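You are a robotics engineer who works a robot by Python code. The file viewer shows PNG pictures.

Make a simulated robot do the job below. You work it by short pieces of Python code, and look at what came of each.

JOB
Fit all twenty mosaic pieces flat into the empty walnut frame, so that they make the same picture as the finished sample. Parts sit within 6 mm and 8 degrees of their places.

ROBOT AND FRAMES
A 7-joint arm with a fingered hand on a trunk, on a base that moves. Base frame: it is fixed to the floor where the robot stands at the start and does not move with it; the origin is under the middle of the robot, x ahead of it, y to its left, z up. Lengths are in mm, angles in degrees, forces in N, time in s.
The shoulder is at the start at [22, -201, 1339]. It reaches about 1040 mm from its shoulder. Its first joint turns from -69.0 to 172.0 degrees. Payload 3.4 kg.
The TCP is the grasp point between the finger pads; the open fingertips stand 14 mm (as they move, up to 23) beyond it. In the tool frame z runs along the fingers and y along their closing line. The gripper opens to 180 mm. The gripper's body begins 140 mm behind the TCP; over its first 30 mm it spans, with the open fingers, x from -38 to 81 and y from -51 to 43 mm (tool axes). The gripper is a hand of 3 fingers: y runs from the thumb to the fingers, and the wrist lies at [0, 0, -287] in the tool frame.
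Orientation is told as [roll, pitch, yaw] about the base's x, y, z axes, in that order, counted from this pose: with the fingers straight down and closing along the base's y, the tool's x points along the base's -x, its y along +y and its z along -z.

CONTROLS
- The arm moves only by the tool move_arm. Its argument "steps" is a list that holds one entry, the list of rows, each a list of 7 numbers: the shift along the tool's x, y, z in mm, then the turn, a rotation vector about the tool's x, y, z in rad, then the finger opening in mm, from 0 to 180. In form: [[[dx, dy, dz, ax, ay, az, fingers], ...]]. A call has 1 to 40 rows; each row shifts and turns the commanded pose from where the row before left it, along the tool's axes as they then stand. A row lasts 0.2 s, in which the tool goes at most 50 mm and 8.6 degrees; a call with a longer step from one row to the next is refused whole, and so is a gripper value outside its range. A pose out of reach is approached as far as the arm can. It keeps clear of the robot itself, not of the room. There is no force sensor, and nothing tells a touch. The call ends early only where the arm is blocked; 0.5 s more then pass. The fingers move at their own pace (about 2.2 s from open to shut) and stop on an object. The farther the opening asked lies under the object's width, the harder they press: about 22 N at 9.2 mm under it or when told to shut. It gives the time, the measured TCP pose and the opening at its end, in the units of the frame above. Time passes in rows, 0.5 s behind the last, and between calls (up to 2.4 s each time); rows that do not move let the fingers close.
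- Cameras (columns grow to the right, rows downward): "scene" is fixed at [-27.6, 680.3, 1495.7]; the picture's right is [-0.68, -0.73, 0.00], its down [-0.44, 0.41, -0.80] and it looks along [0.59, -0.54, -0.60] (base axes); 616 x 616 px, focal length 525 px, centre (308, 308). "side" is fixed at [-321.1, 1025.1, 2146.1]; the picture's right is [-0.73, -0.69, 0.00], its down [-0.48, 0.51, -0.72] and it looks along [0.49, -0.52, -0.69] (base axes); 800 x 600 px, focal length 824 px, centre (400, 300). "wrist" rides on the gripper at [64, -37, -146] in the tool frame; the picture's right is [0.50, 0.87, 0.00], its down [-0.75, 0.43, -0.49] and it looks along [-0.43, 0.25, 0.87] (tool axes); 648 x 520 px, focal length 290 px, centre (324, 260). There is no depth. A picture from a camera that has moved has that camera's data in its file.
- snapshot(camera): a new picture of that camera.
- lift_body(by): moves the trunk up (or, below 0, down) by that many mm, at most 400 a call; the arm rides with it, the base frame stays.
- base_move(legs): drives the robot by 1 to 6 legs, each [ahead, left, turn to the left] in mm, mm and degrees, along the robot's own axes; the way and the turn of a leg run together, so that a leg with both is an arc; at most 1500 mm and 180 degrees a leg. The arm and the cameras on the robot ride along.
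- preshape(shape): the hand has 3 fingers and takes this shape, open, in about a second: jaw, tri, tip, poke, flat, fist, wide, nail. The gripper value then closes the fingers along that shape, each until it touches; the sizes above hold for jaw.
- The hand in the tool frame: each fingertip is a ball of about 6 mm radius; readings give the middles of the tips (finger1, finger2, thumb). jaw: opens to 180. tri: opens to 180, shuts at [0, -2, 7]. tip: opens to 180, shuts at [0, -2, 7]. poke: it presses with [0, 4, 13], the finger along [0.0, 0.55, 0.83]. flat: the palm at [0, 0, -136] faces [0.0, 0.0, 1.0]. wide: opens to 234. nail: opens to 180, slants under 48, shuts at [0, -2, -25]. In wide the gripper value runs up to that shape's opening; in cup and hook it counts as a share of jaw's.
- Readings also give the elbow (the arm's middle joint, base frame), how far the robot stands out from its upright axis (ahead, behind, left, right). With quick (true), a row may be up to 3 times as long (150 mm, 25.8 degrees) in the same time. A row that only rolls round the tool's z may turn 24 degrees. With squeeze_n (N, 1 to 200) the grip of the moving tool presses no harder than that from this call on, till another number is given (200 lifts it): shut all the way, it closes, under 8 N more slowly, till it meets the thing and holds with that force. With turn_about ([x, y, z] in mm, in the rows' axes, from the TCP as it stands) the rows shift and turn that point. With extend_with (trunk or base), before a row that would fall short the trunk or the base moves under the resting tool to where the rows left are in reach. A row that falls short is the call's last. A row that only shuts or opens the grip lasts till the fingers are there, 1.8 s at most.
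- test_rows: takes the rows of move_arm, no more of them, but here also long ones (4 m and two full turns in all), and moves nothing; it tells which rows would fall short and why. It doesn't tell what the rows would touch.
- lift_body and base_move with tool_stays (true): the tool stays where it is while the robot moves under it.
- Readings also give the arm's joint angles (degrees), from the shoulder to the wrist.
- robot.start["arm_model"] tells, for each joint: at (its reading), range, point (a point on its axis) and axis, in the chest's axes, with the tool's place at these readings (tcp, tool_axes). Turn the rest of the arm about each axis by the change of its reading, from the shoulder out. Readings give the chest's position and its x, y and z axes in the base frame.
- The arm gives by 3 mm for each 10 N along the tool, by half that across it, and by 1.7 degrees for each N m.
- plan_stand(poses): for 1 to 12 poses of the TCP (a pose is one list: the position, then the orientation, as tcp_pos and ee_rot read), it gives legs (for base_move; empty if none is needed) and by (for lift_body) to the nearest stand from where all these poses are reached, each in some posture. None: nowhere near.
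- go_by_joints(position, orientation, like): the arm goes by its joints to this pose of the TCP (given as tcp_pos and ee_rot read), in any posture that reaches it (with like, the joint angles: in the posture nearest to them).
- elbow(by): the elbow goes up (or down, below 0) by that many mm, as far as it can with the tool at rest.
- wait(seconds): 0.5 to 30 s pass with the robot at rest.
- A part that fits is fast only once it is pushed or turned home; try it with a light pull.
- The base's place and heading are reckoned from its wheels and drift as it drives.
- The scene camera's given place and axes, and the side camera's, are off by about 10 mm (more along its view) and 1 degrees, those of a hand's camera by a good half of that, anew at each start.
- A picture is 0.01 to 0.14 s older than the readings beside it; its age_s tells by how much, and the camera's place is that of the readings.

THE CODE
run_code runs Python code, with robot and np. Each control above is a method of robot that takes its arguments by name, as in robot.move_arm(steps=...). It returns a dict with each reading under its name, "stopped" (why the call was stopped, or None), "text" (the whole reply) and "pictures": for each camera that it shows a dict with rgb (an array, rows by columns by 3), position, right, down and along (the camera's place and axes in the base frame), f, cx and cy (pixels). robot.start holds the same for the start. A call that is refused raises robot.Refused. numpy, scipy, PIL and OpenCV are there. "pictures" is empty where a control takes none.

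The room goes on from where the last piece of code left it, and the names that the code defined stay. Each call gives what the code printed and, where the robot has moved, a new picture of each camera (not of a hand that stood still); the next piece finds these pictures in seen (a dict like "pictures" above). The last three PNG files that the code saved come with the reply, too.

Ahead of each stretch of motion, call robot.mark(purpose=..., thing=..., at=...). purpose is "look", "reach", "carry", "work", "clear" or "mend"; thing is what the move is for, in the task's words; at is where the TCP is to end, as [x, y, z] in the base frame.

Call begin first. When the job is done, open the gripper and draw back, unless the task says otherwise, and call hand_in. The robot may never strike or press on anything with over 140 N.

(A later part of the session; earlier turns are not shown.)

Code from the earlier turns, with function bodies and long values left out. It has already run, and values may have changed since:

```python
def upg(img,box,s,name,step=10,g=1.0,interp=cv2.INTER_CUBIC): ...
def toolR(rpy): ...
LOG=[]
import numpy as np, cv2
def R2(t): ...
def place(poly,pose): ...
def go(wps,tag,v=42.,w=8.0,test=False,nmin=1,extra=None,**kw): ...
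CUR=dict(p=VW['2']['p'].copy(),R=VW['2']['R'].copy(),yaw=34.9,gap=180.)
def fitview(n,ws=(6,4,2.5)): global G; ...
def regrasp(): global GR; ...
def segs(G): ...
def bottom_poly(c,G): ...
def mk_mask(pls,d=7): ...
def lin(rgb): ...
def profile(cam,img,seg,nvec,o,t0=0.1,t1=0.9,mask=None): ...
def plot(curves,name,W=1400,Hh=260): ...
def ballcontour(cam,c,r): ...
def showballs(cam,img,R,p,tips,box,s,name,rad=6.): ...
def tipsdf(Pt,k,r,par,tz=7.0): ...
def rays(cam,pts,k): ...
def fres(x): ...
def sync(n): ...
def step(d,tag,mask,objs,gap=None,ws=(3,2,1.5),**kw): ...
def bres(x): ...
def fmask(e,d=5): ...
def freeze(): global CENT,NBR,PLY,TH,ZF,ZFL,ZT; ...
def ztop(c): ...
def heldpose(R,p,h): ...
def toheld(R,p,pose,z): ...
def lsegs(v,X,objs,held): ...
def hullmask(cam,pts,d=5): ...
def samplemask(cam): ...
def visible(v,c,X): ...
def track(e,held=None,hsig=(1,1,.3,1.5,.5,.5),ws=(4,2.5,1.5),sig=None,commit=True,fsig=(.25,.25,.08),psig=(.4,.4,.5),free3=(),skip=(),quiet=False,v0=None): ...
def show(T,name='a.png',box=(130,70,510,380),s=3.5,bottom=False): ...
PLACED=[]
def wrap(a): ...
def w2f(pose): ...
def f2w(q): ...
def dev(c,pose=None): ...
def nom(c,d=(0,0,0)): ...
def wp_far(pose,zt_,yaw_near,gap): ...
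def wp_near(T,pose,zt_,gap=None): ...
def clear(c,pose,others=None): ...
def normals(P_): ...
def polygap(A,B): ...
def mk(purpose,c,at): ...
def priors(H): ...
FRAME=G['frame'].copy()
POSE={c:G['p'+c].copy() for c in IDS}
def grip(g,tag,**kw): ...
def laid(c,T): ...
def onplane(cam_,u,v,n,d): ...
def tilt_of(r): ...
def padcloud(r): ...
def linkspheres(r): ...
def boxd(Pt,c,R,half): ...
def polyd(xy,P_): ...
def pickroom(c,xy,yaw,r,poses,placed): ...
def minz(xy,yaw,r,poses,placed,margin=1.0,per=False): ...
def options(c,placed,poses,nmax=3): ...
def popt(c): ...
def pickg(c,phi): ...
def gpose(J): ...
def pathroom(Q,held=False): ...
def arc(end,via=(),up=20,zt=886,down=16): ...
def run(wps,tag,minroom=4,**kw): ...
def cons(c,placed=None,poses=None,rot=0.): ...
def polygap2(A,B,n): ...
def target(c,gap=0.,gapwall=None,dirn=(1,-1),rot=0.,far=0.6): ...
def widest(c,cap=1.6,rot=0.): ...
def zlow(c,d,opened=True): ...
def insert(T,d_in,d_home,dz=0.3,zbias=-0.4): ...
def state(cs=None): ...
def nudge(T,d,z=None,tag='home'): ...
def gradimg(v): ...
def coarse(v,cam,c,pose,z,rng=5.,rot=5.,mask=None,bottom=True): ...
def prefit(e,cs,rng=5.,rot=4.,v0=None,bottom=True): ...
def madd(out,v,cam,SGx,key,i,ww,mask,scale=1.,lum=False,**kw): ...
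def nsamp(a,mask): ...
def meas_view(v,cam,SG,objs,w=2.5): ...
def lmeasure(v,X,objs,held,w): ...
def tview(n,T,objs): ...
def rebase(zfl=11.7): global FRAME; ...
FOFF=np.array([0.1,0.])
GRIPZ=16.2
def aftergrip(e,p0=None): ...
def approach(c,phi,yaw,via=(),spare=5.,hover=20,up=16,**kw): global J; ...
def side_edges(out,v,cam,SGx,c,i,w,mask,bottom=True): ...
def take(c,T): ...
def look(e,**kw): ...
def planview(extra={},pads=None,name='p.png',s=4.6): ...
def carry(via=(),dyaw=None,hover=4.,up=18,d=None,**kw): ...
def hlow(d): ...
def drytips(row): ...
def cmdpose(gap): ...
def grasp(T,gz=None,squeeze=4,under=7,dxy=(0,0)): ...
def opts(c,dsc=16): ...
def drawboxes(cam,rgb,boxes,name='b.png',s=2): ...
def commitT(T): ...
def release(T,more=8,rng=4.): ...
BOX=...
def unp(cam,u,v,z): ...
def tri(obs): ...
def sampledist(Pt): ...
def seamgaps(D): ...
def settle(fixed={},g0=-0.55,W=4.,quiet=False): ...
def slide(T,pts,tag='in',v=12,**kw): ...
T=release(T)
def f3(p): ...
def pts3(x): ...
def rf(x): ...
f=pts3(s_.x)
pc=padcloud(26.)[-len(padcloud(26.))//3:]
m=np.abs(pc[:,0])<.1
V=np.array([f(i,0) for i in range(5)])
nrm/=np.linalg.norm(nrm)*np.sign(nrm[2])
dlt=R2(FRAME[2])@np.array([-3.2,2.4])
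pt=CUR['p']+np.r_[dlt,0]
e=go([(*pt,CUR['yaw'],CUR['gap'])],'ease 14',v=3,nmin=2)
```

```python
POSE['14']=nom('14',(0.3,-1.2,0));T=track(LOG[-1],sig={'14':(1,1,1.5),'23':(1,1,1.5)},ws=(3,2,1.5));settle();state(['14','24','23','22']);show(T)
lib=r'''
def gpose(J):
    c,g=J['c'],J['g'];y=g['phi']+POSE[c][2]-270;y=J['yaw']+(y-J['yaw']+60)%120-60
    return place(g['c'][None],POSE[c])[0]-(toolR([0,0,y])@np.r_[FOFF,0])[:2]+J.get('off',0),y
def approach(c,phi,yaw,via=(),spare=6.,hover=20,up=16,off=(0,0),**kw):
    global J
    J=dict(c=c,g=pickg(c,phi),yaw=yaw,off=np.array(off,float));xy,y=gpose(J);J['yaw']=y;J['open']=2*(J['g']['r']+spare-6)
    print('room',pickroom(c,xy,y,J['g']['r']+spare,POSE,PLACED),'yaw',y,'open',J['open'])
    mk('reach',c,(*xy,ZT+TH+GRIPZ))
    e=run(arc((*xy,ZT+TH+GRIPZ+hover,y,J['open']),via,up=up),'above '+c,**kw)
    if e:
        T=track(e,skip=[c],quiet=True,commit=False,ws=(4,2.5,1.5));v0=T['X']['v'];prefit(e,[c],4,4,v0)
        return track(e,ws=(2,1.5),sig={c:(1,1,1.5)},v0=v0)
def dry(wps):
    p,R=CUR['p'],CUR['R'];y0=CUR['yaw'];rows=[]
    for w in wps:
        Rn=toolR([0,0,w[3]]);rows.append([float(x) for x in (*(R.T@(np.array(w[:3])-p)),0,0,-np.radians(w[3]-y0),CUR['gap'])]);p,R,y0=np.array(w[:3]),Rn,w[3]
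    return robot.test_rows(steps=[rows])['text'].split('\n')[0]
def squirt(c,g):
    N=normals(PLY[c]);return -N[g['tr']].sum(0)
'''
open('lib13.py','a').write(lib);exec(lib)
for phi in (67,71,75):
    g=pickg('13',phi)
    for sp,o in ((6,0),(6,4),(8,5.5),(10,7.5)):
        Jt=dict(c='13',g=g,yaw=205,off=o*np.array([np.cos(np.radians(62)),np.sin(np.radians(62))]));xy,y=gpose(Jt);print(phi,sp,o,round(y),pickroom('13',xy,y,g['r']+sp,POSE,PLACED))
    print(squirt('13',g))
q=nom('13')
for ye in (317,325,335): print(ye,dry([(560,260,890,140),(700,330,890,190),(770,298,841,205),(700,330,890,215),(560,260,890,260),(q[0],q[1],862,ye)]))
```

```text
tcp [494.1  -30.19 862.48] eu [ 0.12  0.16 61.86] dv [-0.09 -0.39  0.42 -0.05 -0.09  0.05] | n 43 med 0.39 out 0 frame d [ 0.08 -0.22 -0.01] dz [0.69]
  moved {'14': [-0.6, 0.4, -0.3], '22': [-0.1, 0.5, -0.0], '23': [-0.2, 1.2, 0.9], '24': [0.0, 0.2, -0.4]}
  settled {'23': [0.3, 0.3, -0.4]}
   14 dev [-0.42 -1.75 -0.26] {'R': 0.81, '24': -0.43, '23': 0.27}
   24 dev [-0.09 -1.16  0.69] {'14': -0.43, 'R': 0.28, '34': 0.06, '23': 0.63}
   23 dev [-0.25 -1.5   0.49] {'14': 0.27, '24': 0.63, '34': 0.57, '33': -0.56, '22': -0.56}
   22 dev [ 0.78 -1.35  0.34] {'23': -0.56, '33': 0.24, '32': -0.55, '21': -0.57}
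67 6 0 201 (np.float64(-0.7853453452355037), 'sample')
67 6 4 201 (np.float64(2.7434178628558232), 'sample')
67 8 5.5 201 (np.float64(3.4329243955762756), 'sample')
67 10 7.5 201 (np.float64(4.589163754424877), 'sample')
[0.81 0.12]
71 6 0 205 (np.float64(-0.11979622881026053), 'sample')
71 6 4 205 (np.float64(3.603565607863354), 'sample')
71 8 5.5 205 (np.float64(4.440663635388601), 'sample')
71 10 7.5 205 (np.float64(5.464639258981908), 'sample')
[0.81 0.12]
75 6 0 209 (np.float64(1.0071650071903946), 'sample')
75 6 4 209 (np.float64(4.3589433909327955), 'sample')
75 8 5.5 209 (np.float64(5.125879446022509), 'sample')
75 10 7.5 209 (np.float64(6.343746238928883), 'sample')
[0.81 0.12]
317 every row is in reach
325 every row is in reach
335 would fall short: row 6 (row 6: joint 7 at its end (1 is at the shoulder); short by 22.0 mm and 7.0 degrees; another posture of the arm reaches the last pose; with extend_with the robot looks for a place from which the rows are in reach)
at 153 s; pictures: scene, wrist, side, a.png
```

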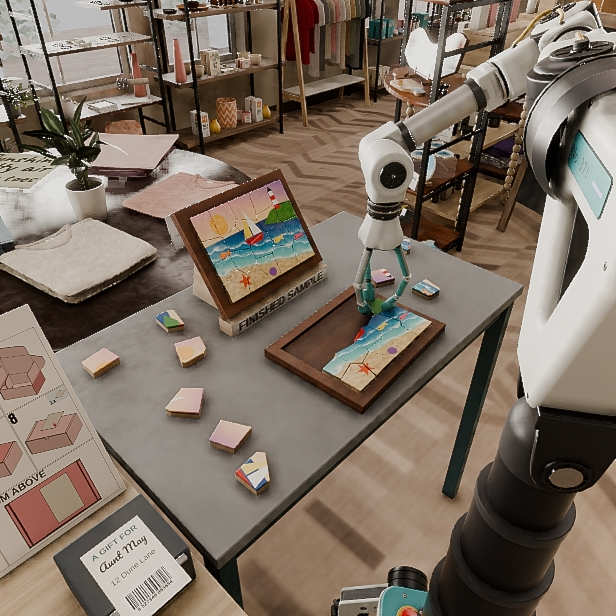

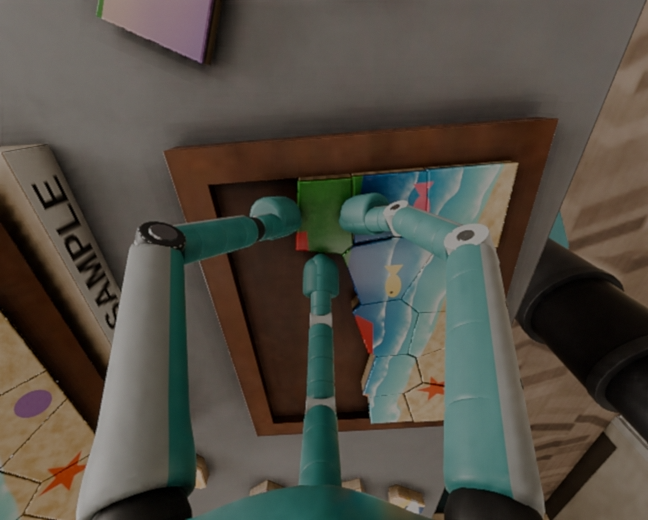

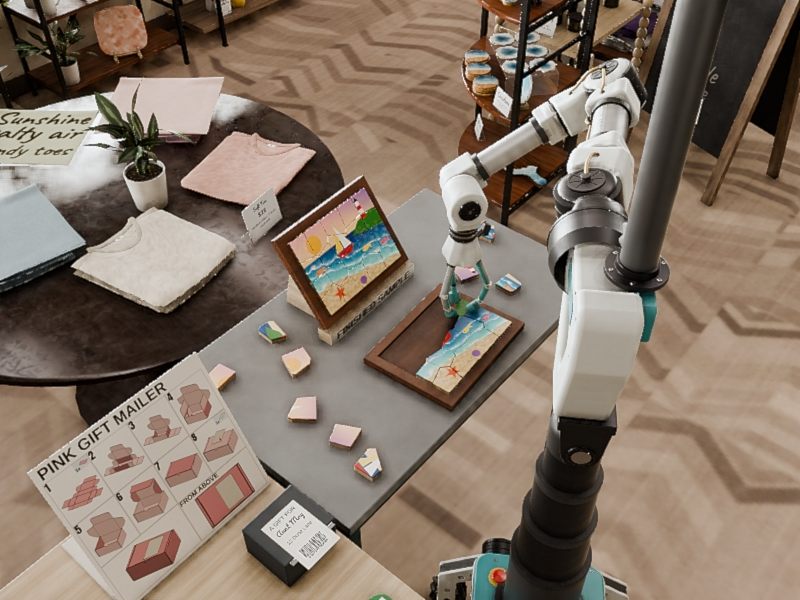

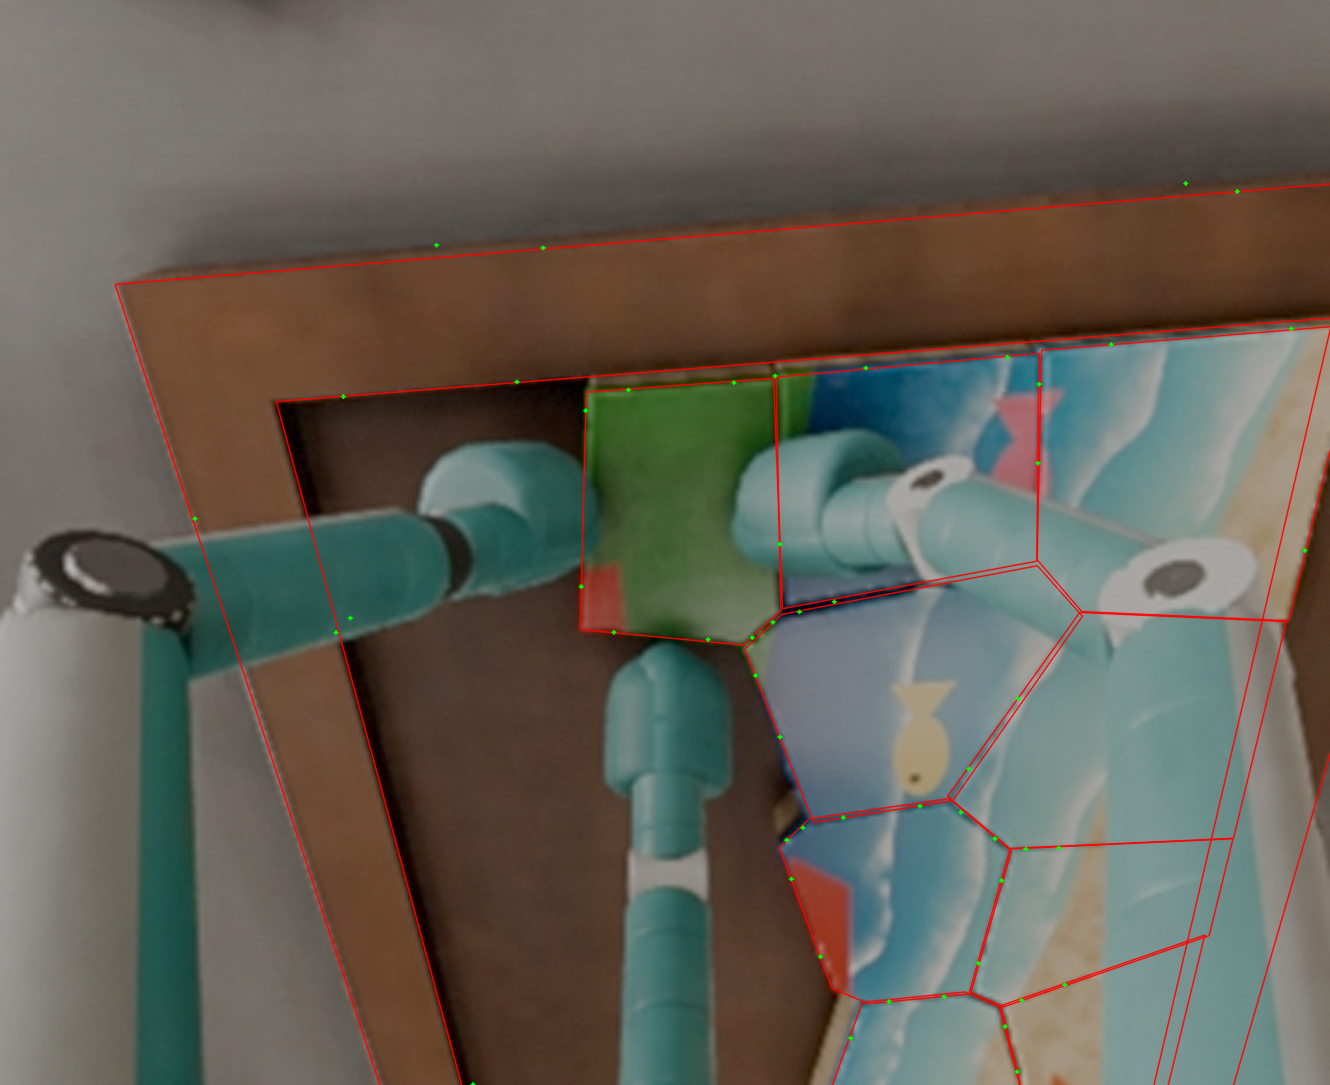

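```python
o=6.5*np.array([np.cos(np.radians(62)),np.sin(np.radians(62))])
T=approach('13',71,205,spare=9,off=o,via=[(570,270),(700,345),(760,335)])
if T: show(T); print(LOG[-1]['elbow']); drawboxes(T['cam'],LOG[-1]['pics']['wrist']['rgb'],BOX[:3])
```

```text
room (np.float64(4.959801764945176), 'sample') yaw 205.03674237890823 open 60.95921390942374
NOT RUN: room 3 every row is in reach
fingertips at the last pose, as now bent (base frame): [[798.0, 294.0, 853.0], [766.0, 279.0, 852.0], [769.0, 314.0, 853.0]]
[[495.3  -29.3  872.49  61.78  29.  ]
 [499.54 -12.29 883.86  66.25  30.6 ]
 [506.94  17.39 886.    74.05  33.38]
 [513.77  48.29 886.    81.85  36.36]
 [519.9   80.63 886.    89.65  39.57]
 [525.74 113.59 886.    97.44  42.88]
 [531.66 146.37 886.   105.24  46.16]
 [538.07 178.14 886.   113.04  49.28]
 [545.33 208.1  886.   120.84  52.11]
 [553.85 235.44 886.   128.64  54.52]
 [564.01 259.33 886.   136.43  56.38]
 [577.15 279.79 886.   144.23  57.65]
 [598.42 300.62 886.   152.03  58.78]
 [625.96 320.1  886.   159.83  59.77]
 [656.73 335.5  886.   167.63  60.51]
 [687.65 344.08 886.   175.42  60.92]
 [718.33 343.94 886.   183.22  60.96]
 [750.1  338.16 886.   191.02  60.96]
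 [768.83 323.3  879.7  198.74  60.96]
 [776.01 304.7  866.74 203.29  60.96]
 [777.52 296.39 860.96 205.04  60.96]]
at 153 s; pictures: scene, wrist, side
```

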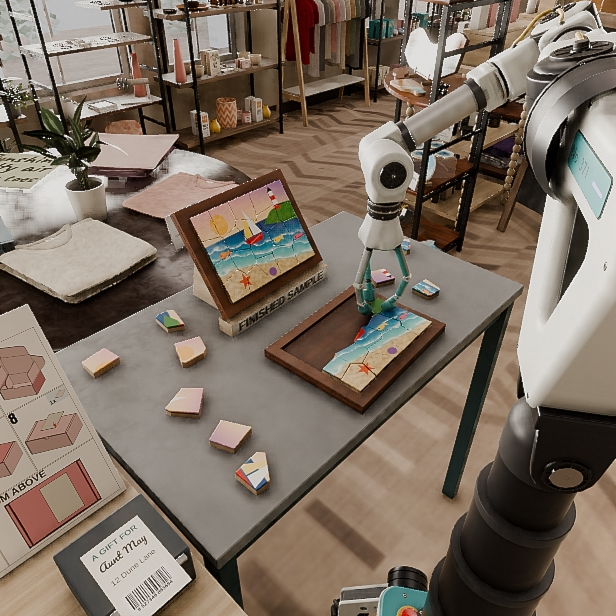

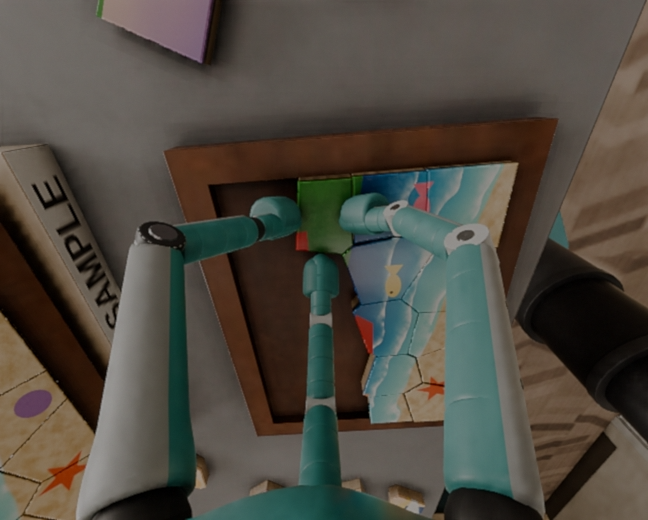

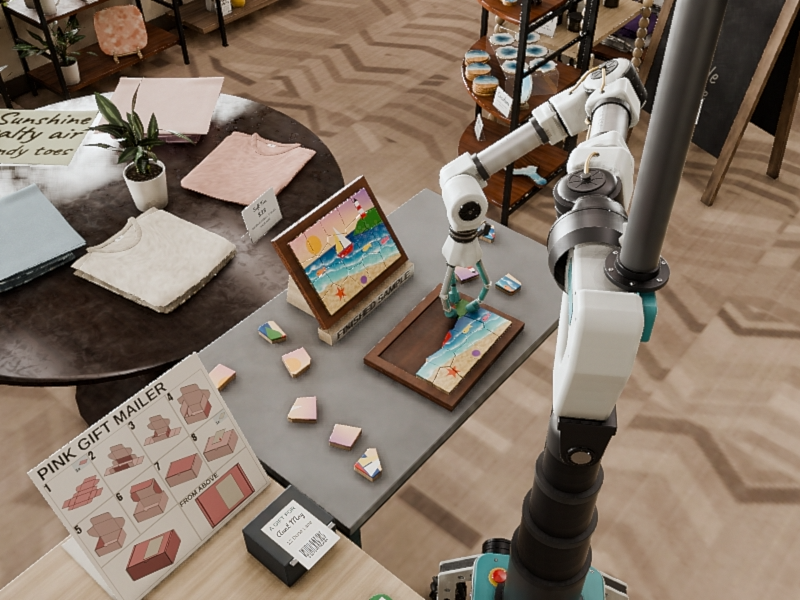

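```python
T=approach('13',71,205,spare=9,off=o+[0,9],via=[(570,270),(700,348),(755,342)])
if T: show(T); print(LOG[-1]['elbow']); drawboxes(T['cam'],LOG[-1]['pics']['wrist']['rgb'],BOX[:3])
```

```text
room (np.float64(11.395403694822964), 'sample') yaw 205.03674237890823 open 60.95921390942374
69 above 13 t 158.1 pos [777.5, 306.9, 860.7] rot [0.0, -0.3, -154.8] gap 59.7 stopped None q [78.3, 40.0, -99.7, 49.9, -85.9, 70.8, -70.3]
   rows 21 cmd [777.52 305.39 860.96] 205.04 err [-0.02  1.51 -0.26] tips [[31.8, 18.1, 7.8], [-32.4, 17.5, 8.2], [0.0, -36.7, 7.0]] chest z 1337.2
  coarse 13 [0.  0.8 0. ]
  tcp [777.15 306.05 860.52] eu [  -0.04   -0.15 -154.81] dv [-0.02 -0.52 -0.41  0.03 -0.04  0.  ] | n 26 med 0.37 out 0 frame d [-0.02 -0.07 -0.03] dz [0.]
  moved {}
[557.7, 46.9, 1267.2]
at 158 s; pictures: scene, wrist, side, a.png, b.png
```

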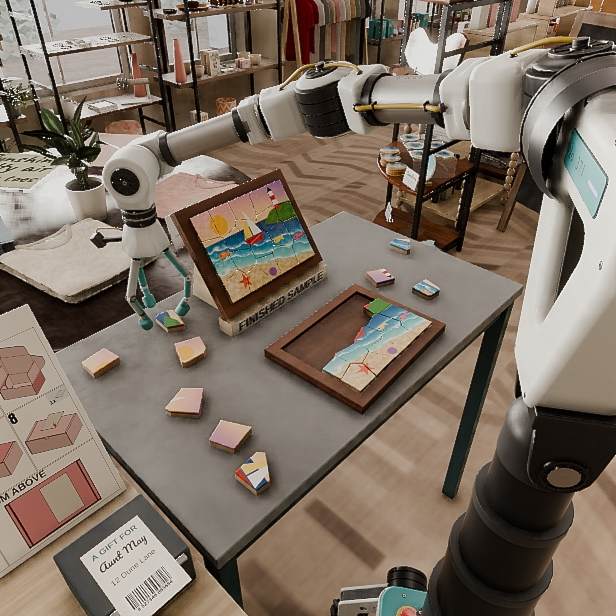

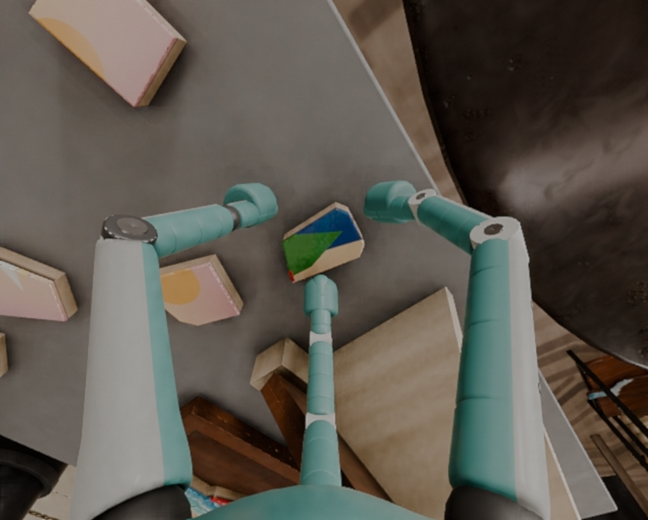

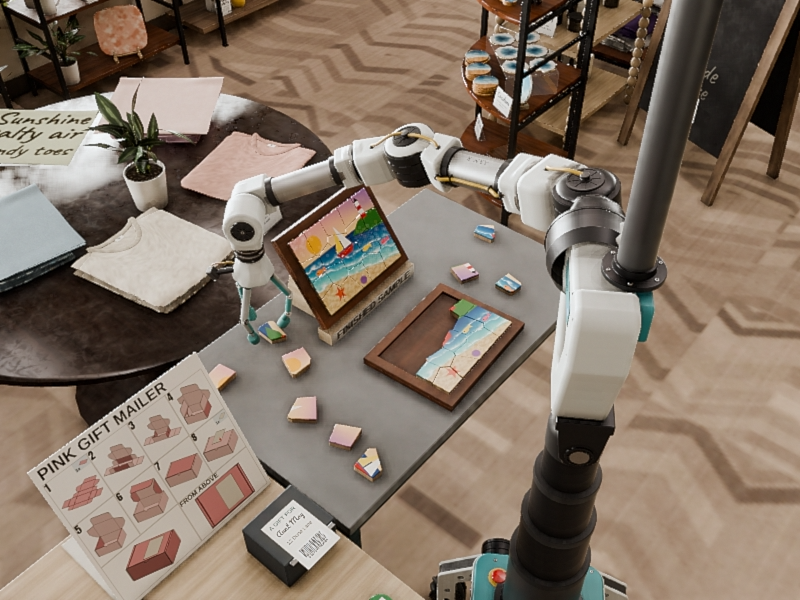

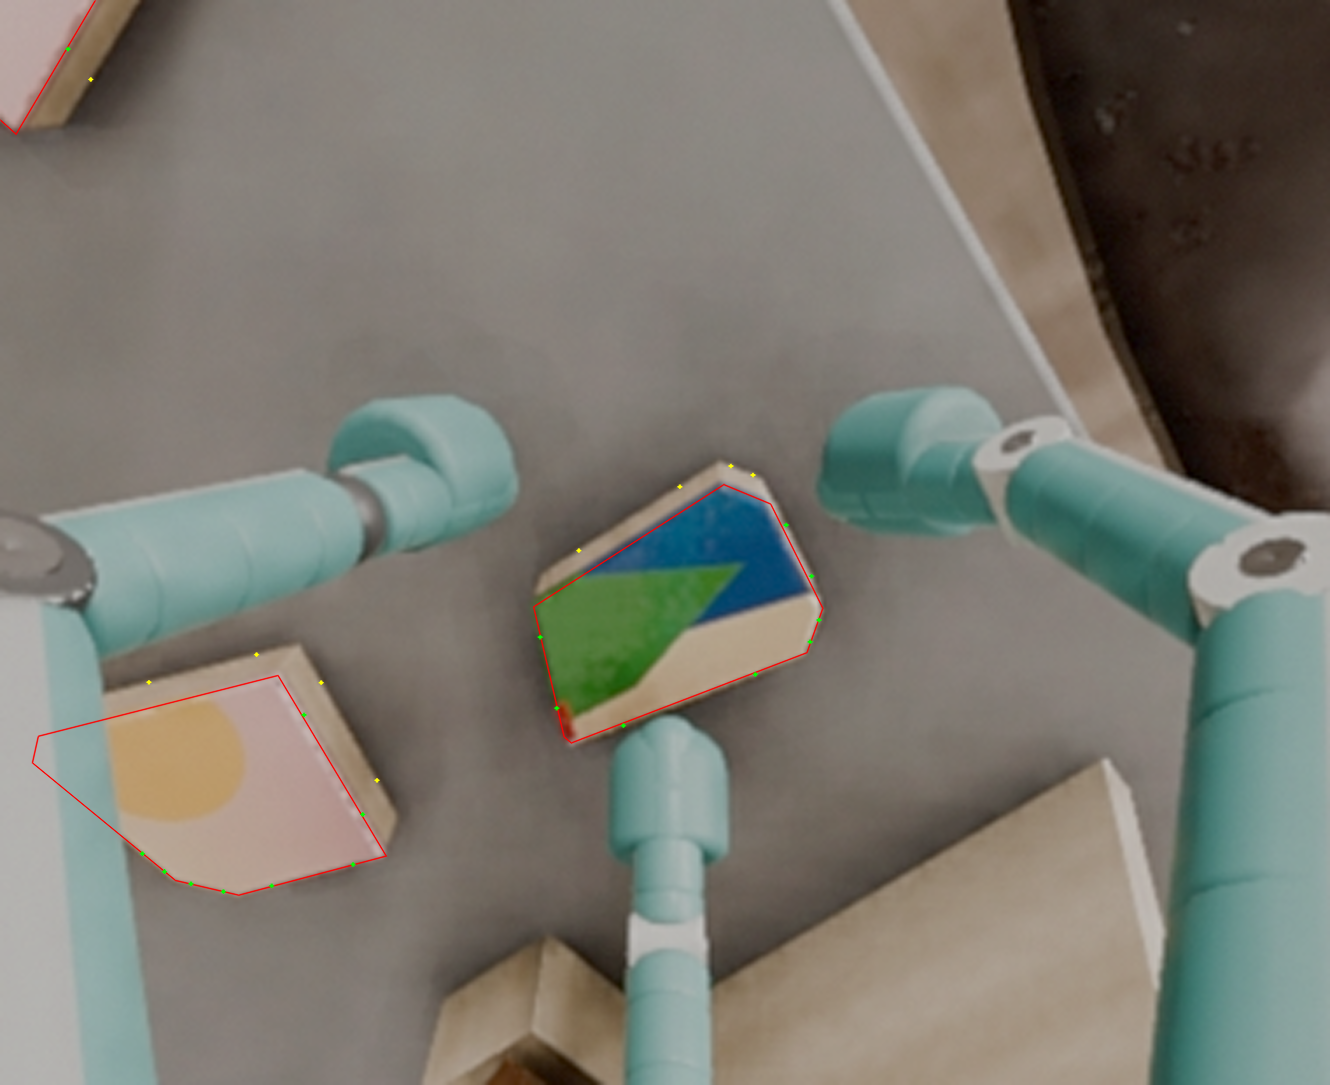

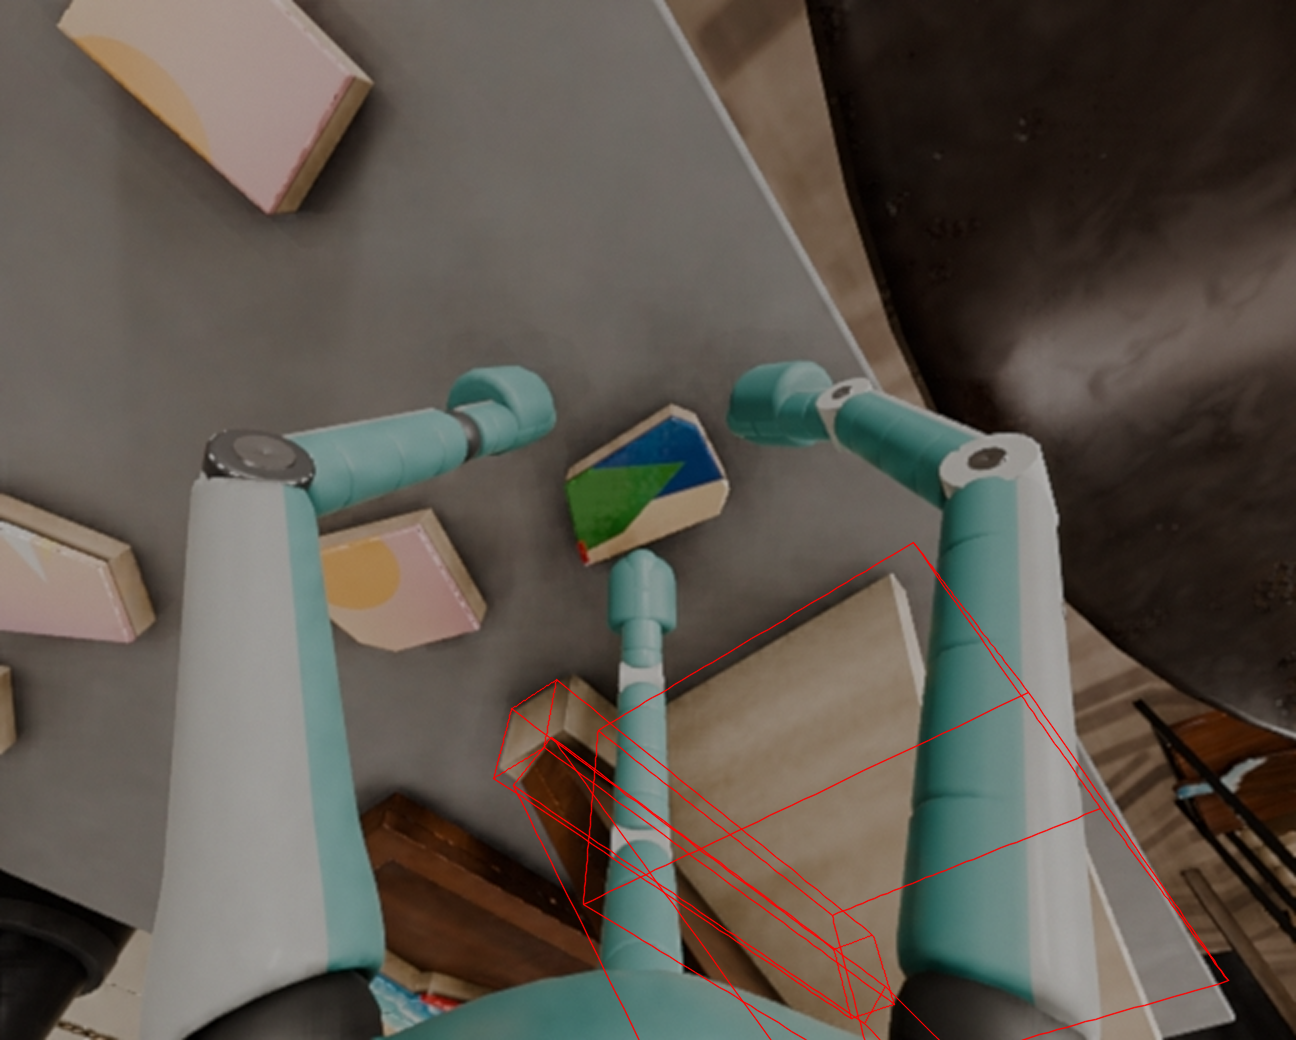

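```python
J['off']=o*0.9;mk('reach','13',(*gpose(J)[0],841.4))
pp=POSE['13'].copy()
_ag=aftergrip
def aftergrip(e,p0=None):
    POSE[J['c']][:2]+=J.get('off',0)*0.7;return _ag(e,p0)
T=grasp(T,gz=16.4);show(T,box=(245,160,395,305),s=6,bottom=True)
c='13';print(POSE[c]-pp,cons(c));print(widest(c),target(c,-.4,1.));pose=nom(c,(1.5,-2.2,0));w=wp_far(pose,0,317,0);print(w)
planview({c:pose},(np.array(w[:2]),w[3],J['g']['r']-2.8))
```

```text
70 grip 13 t 160.3 pos [778.0, 295.6, 840.4] rot [-0.1, -0.2, -155.3] gap 40.5 stopped None q [76.4, 40.1, -99.6, 48.6, -85.8, 69.1, -71.1]
   rows 6 cmd [777.81 295.77 841.27] 204.75 err [ 0.19 -0.17 -0.87] tips [[21.2, 11.3, 6.7], [-20.8, 12.2, 6.8], [0.2, -26.6, 7.0]] chest z 1337.2
  coarse 13 [0.4 2.4 2. ]
  free fit z,tilt [ 0.24 -0.41 -1.46] +- [0.97 0.84 1.48]
  tcp [778.41 296.16 840.53] eu [  -0.08   -0.19 -155.35] dv [ 0.59  0.02  0.21  0.04 -0.06  0.02] | n 18 med 0.52 out 0 frame d [-0.02 -0.   -0.  ] dz [0.]
  moved {'13': [-0.0, -0.0, -1.0]}
held [ -5.86  -3.91  15.8  -39.72  -0.08   0.19]
  grip centre in tool [-0.64 -1.65 15.78] width 43.0 read 40.5 edges 6
[2.3  5.98 1.03] [('14', array([ 0.98, -0.18]), np.float64(0.40752602560270645)), ('23', array([ 0.27, -0.96]), np.float64(1.7393580939262323)), ('22', array([-0.67, -0.74]), np.float64(1.0073511085446363))]
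(array([-0.91,  1.61,  0.  ]), np.float64(1.6)) [ 0.43 -2.1   0.  ]
(np.float64(486.51348079191064), np.float64(19.338220601846118), np.float64(15.801609086704236), np.float64(316.01679165206315), 0)
at 160 s; pictures: scene, wrist, side, a.png, p.png
```

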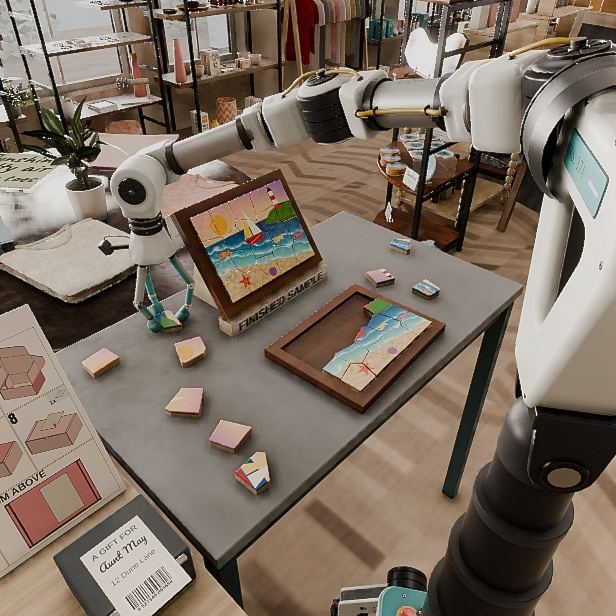

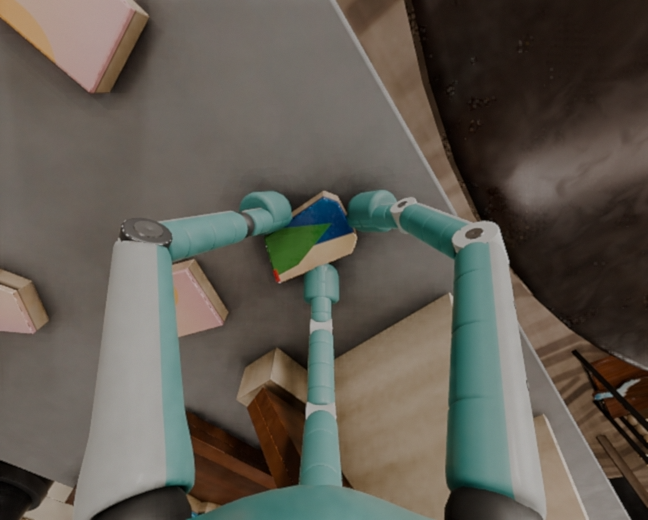

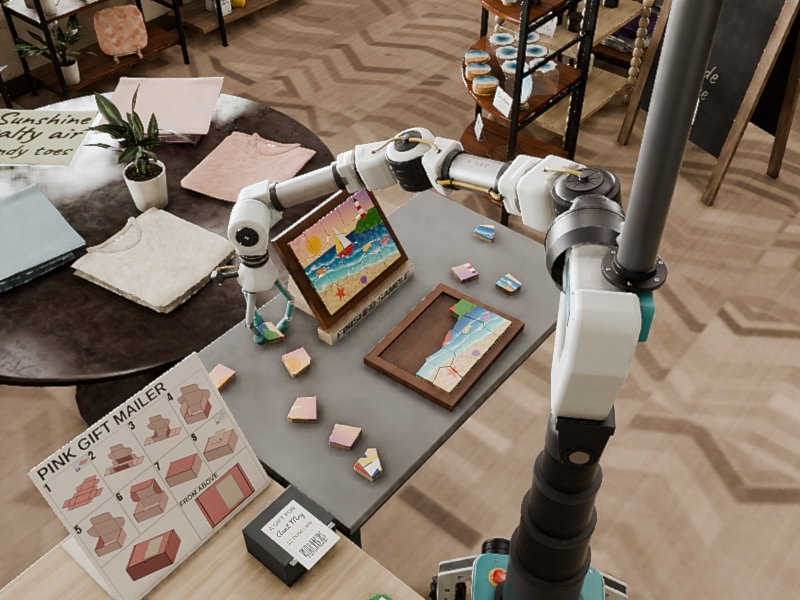

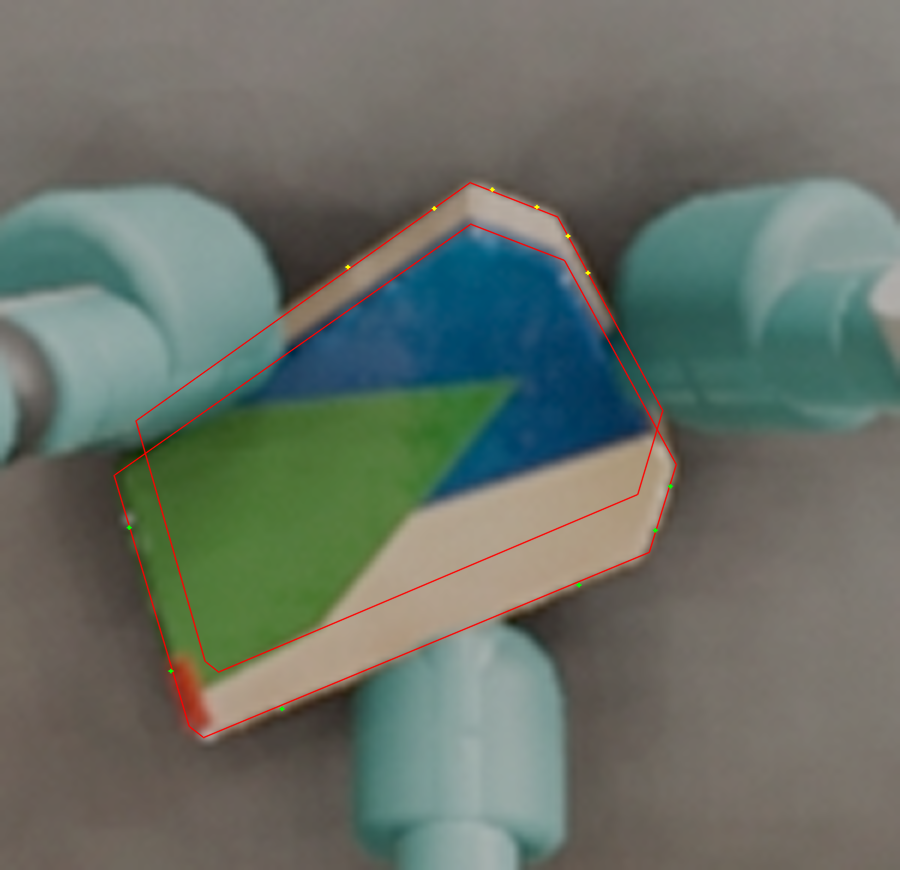

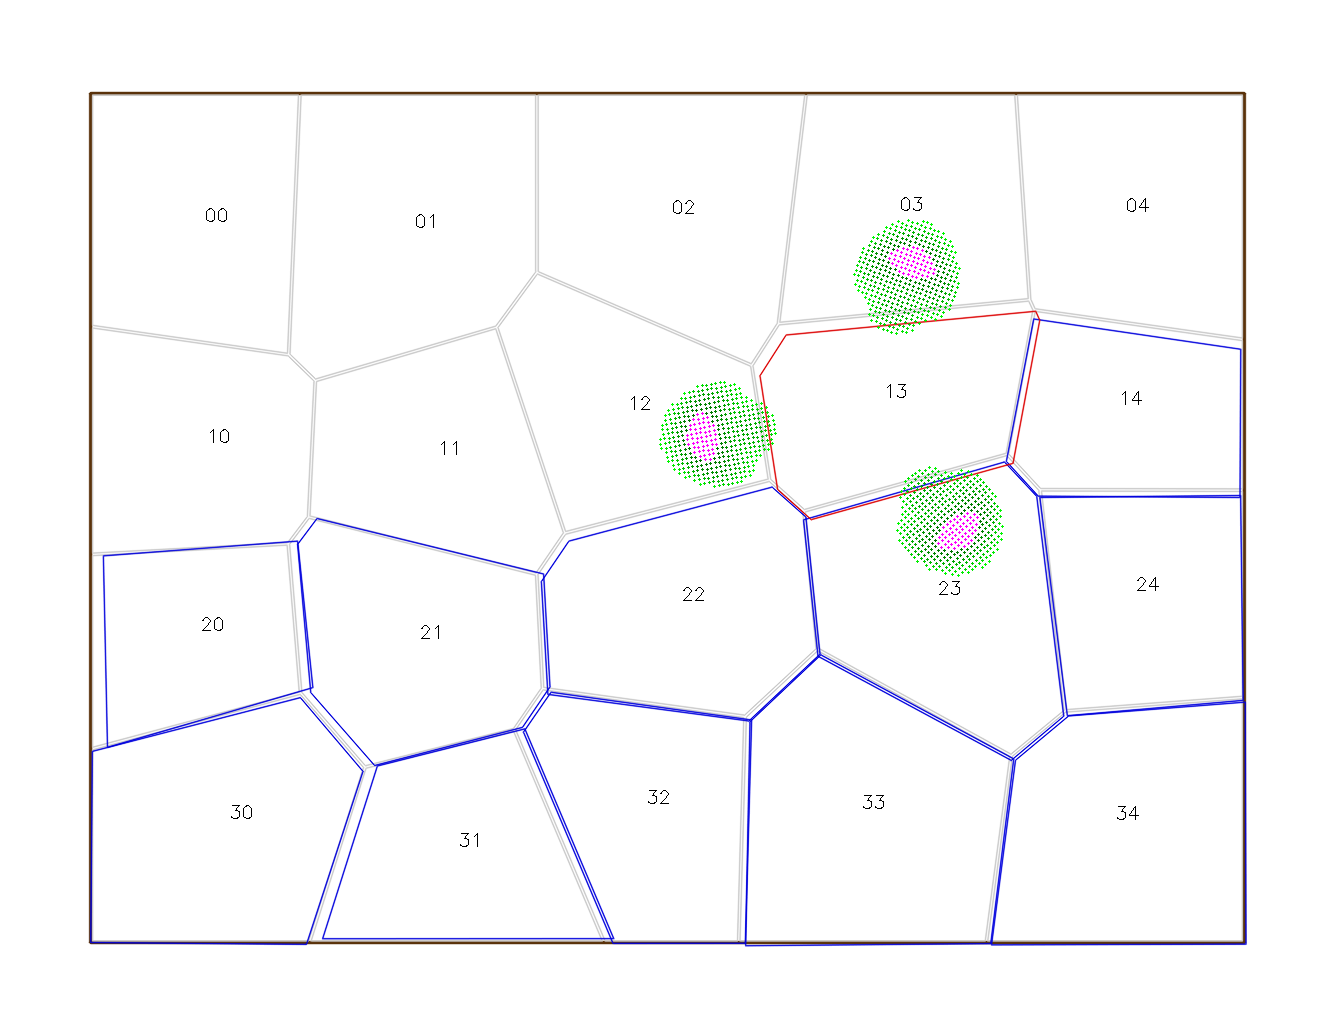

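```python
T=carry(d=(-1.5,2.2,0),via=[(755,342),(690,348),(565,270)],up=14)
if T: show(T); print([(d,round(hlow(d),1)) for d in [(-1.5,2.2,0),(1.5,-2.2,0)]]); settle(); state(['14','23','22'])
```

```text
entry (-1.5, 2.2, 0) {'14': 2.3, '23': 4.26, '22': 1.66} home [ 0.34 -2.02  0.  ]
NOT RUN: room 4 every row is in reach
fingertips at the last pose, as now bent (base frame): [[483.0, 46.0, 863.0], [514.0, 18.0, 863.0], [471.0, 3.0, 863.0]]
[[777.81 295.77 851.28 204.75  35.96]
 [775.02 301.42 868.86 206.1   35.96]
 [765.5  320.71 885.59 210.68  35.96]
 [747.37 344.07 890.   218.06  35.96]
 [709.83 347.62 890.   225.62  35.96]
 [673.93 346.3  890.   233.24  35.96]
 [638.69 333.31 890.   240.87  35.96]
 [605.25 311.61 890.   248.49  35.96]
 [577.68 286.12 890.   256.12  35.96]
 [559.58 261.01 890.   263.74  35.96]
 [546.53 231.77 890.   271.37  35.96]
 [535.86 198.14 890.   278.99  35.96]
 [526.66 161.77 890.   286.62  35.96]
 [518.12 124.18 890.   294.25  35.96]
 [509.35  87.03 890.   301.87  35.96]
 [499.47  52.38 887.2  309.44  35.96]
 [493.17  31.48 875.53 314.09  35.96]
 [490.56  22.8  870.19 316.02  35.96]]
at 160 s; pictures: scene, wrist, side
```

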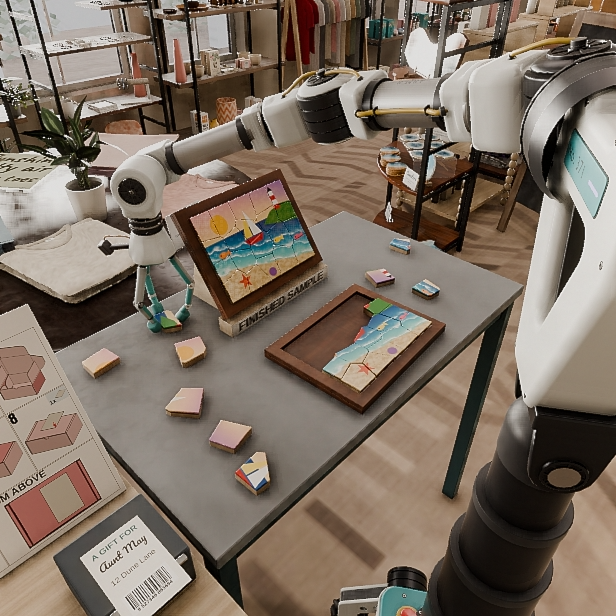

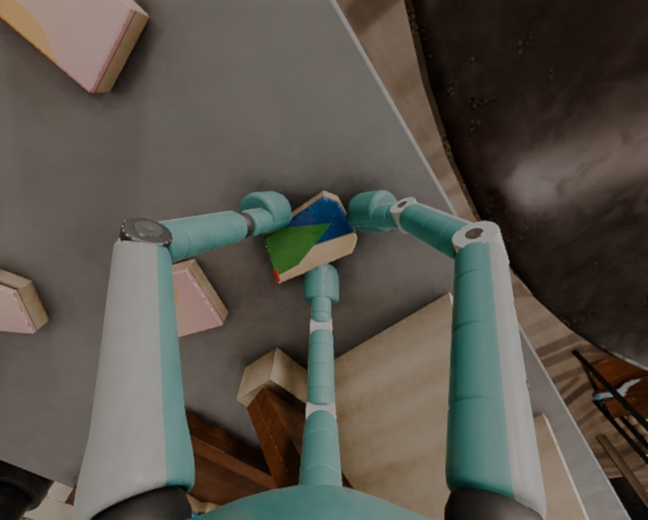

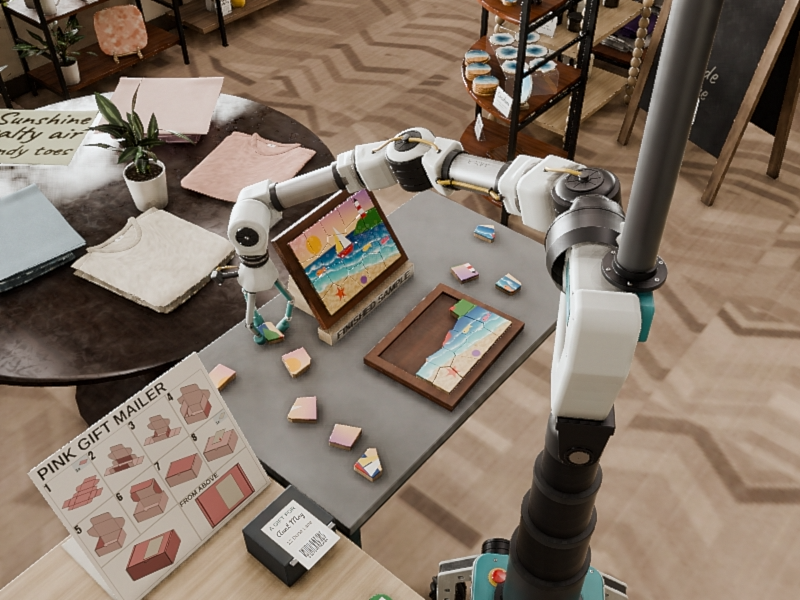

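```python
c='13';d=(-1.5,2.2,0);pose=nom(c,d);w=wp_far(pose,ZT+ZFL+2*TH+4,316,CUR['gap']);wps=arc(w,[(755,345),(690,350),(565,270)],up=10,zt=890)
a=list(wps[0]);a[1]+=5;wps[0]=tuple(a)
mk('carry',c,(w[0],w[1],862));e=run(wps,'hover 13')
if e: T=look(e);show(T); print([(d,round(hlow(d),1)) for d in [(-1.5,2.2,0),(1.5,-2.2,0)]]); settle(); state(['14','23','22'])
```

```text
71 hover 13 t 164.4 pos [489.3, 22.4, 870.0] rot [-0.1, 0.0, -44.2] gap 39.4 stopped None q [80.8, 96.5, -111.8, 122.8, -107.6, 63.7, -160.7]
   rows 18 cmd [490.56  22.8  870.19] 316.02 err [-1.26 -0.4  -0.19] tips [[21.2, 11.3, 6.7], [-22.1, 12.1, 6.5], [0.2, -26.6, 7.0]] chest z 1338.4
  tcp [489.59  22.57 869.91] eu [ -0.11   0.08 -44.03] dv [ 0.33 -0.75 -0.21 -0.02  0.    0.14] | n 63 med 0.39 out 1 frame d [ 0.01  0.06 -0.04] dz [0.28]
  held [ -6.28  -3.7   15.83 -40.35   0.1    0.09] +- [0.21 0.17 0.28 0.33 0.55 0.53] change [-0.42  0.21  0.03 -0.64  0.18 -0.1 ] edges 4 
   world [491.5   15.54 -84.39] top 854.08 lean [0.26 0.03]
  moved {'20': [-0.2, 0.1, -0.6], '21': [-0.2, 0.3, 0.6], '23': [0.5, 0.3, 0.2], '33': [0.5, -0.0, 0.5]}
  dev [-1.14  1.61 -0.65] gaps {'14': 1.47, '23': 2.71, '22': 1.65} bottom over floor 17.6
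[((-1.5, 2.2, 0), np.float64(9.5)), ((1.5, -2.2, 0), np.float64(9.5))]
  settled {}
   14 dev [-0.55 -1.61  0.05] {'R': 0.99, '24': -0.1, '23': -0.01}
   23 dev [-0.37 -0.93  0.84] {'14': -0.01, '24': 0.94, '34': 1.03, '33': -0.55, '22': -0.5}
   22 dev [ 0.62 -1.45  0.59] {'23': -0.5, '33': 0.0, '32': -0.55, '21': -0.57}
at 164 s; pictures: scene, wrist, side, a.png
```

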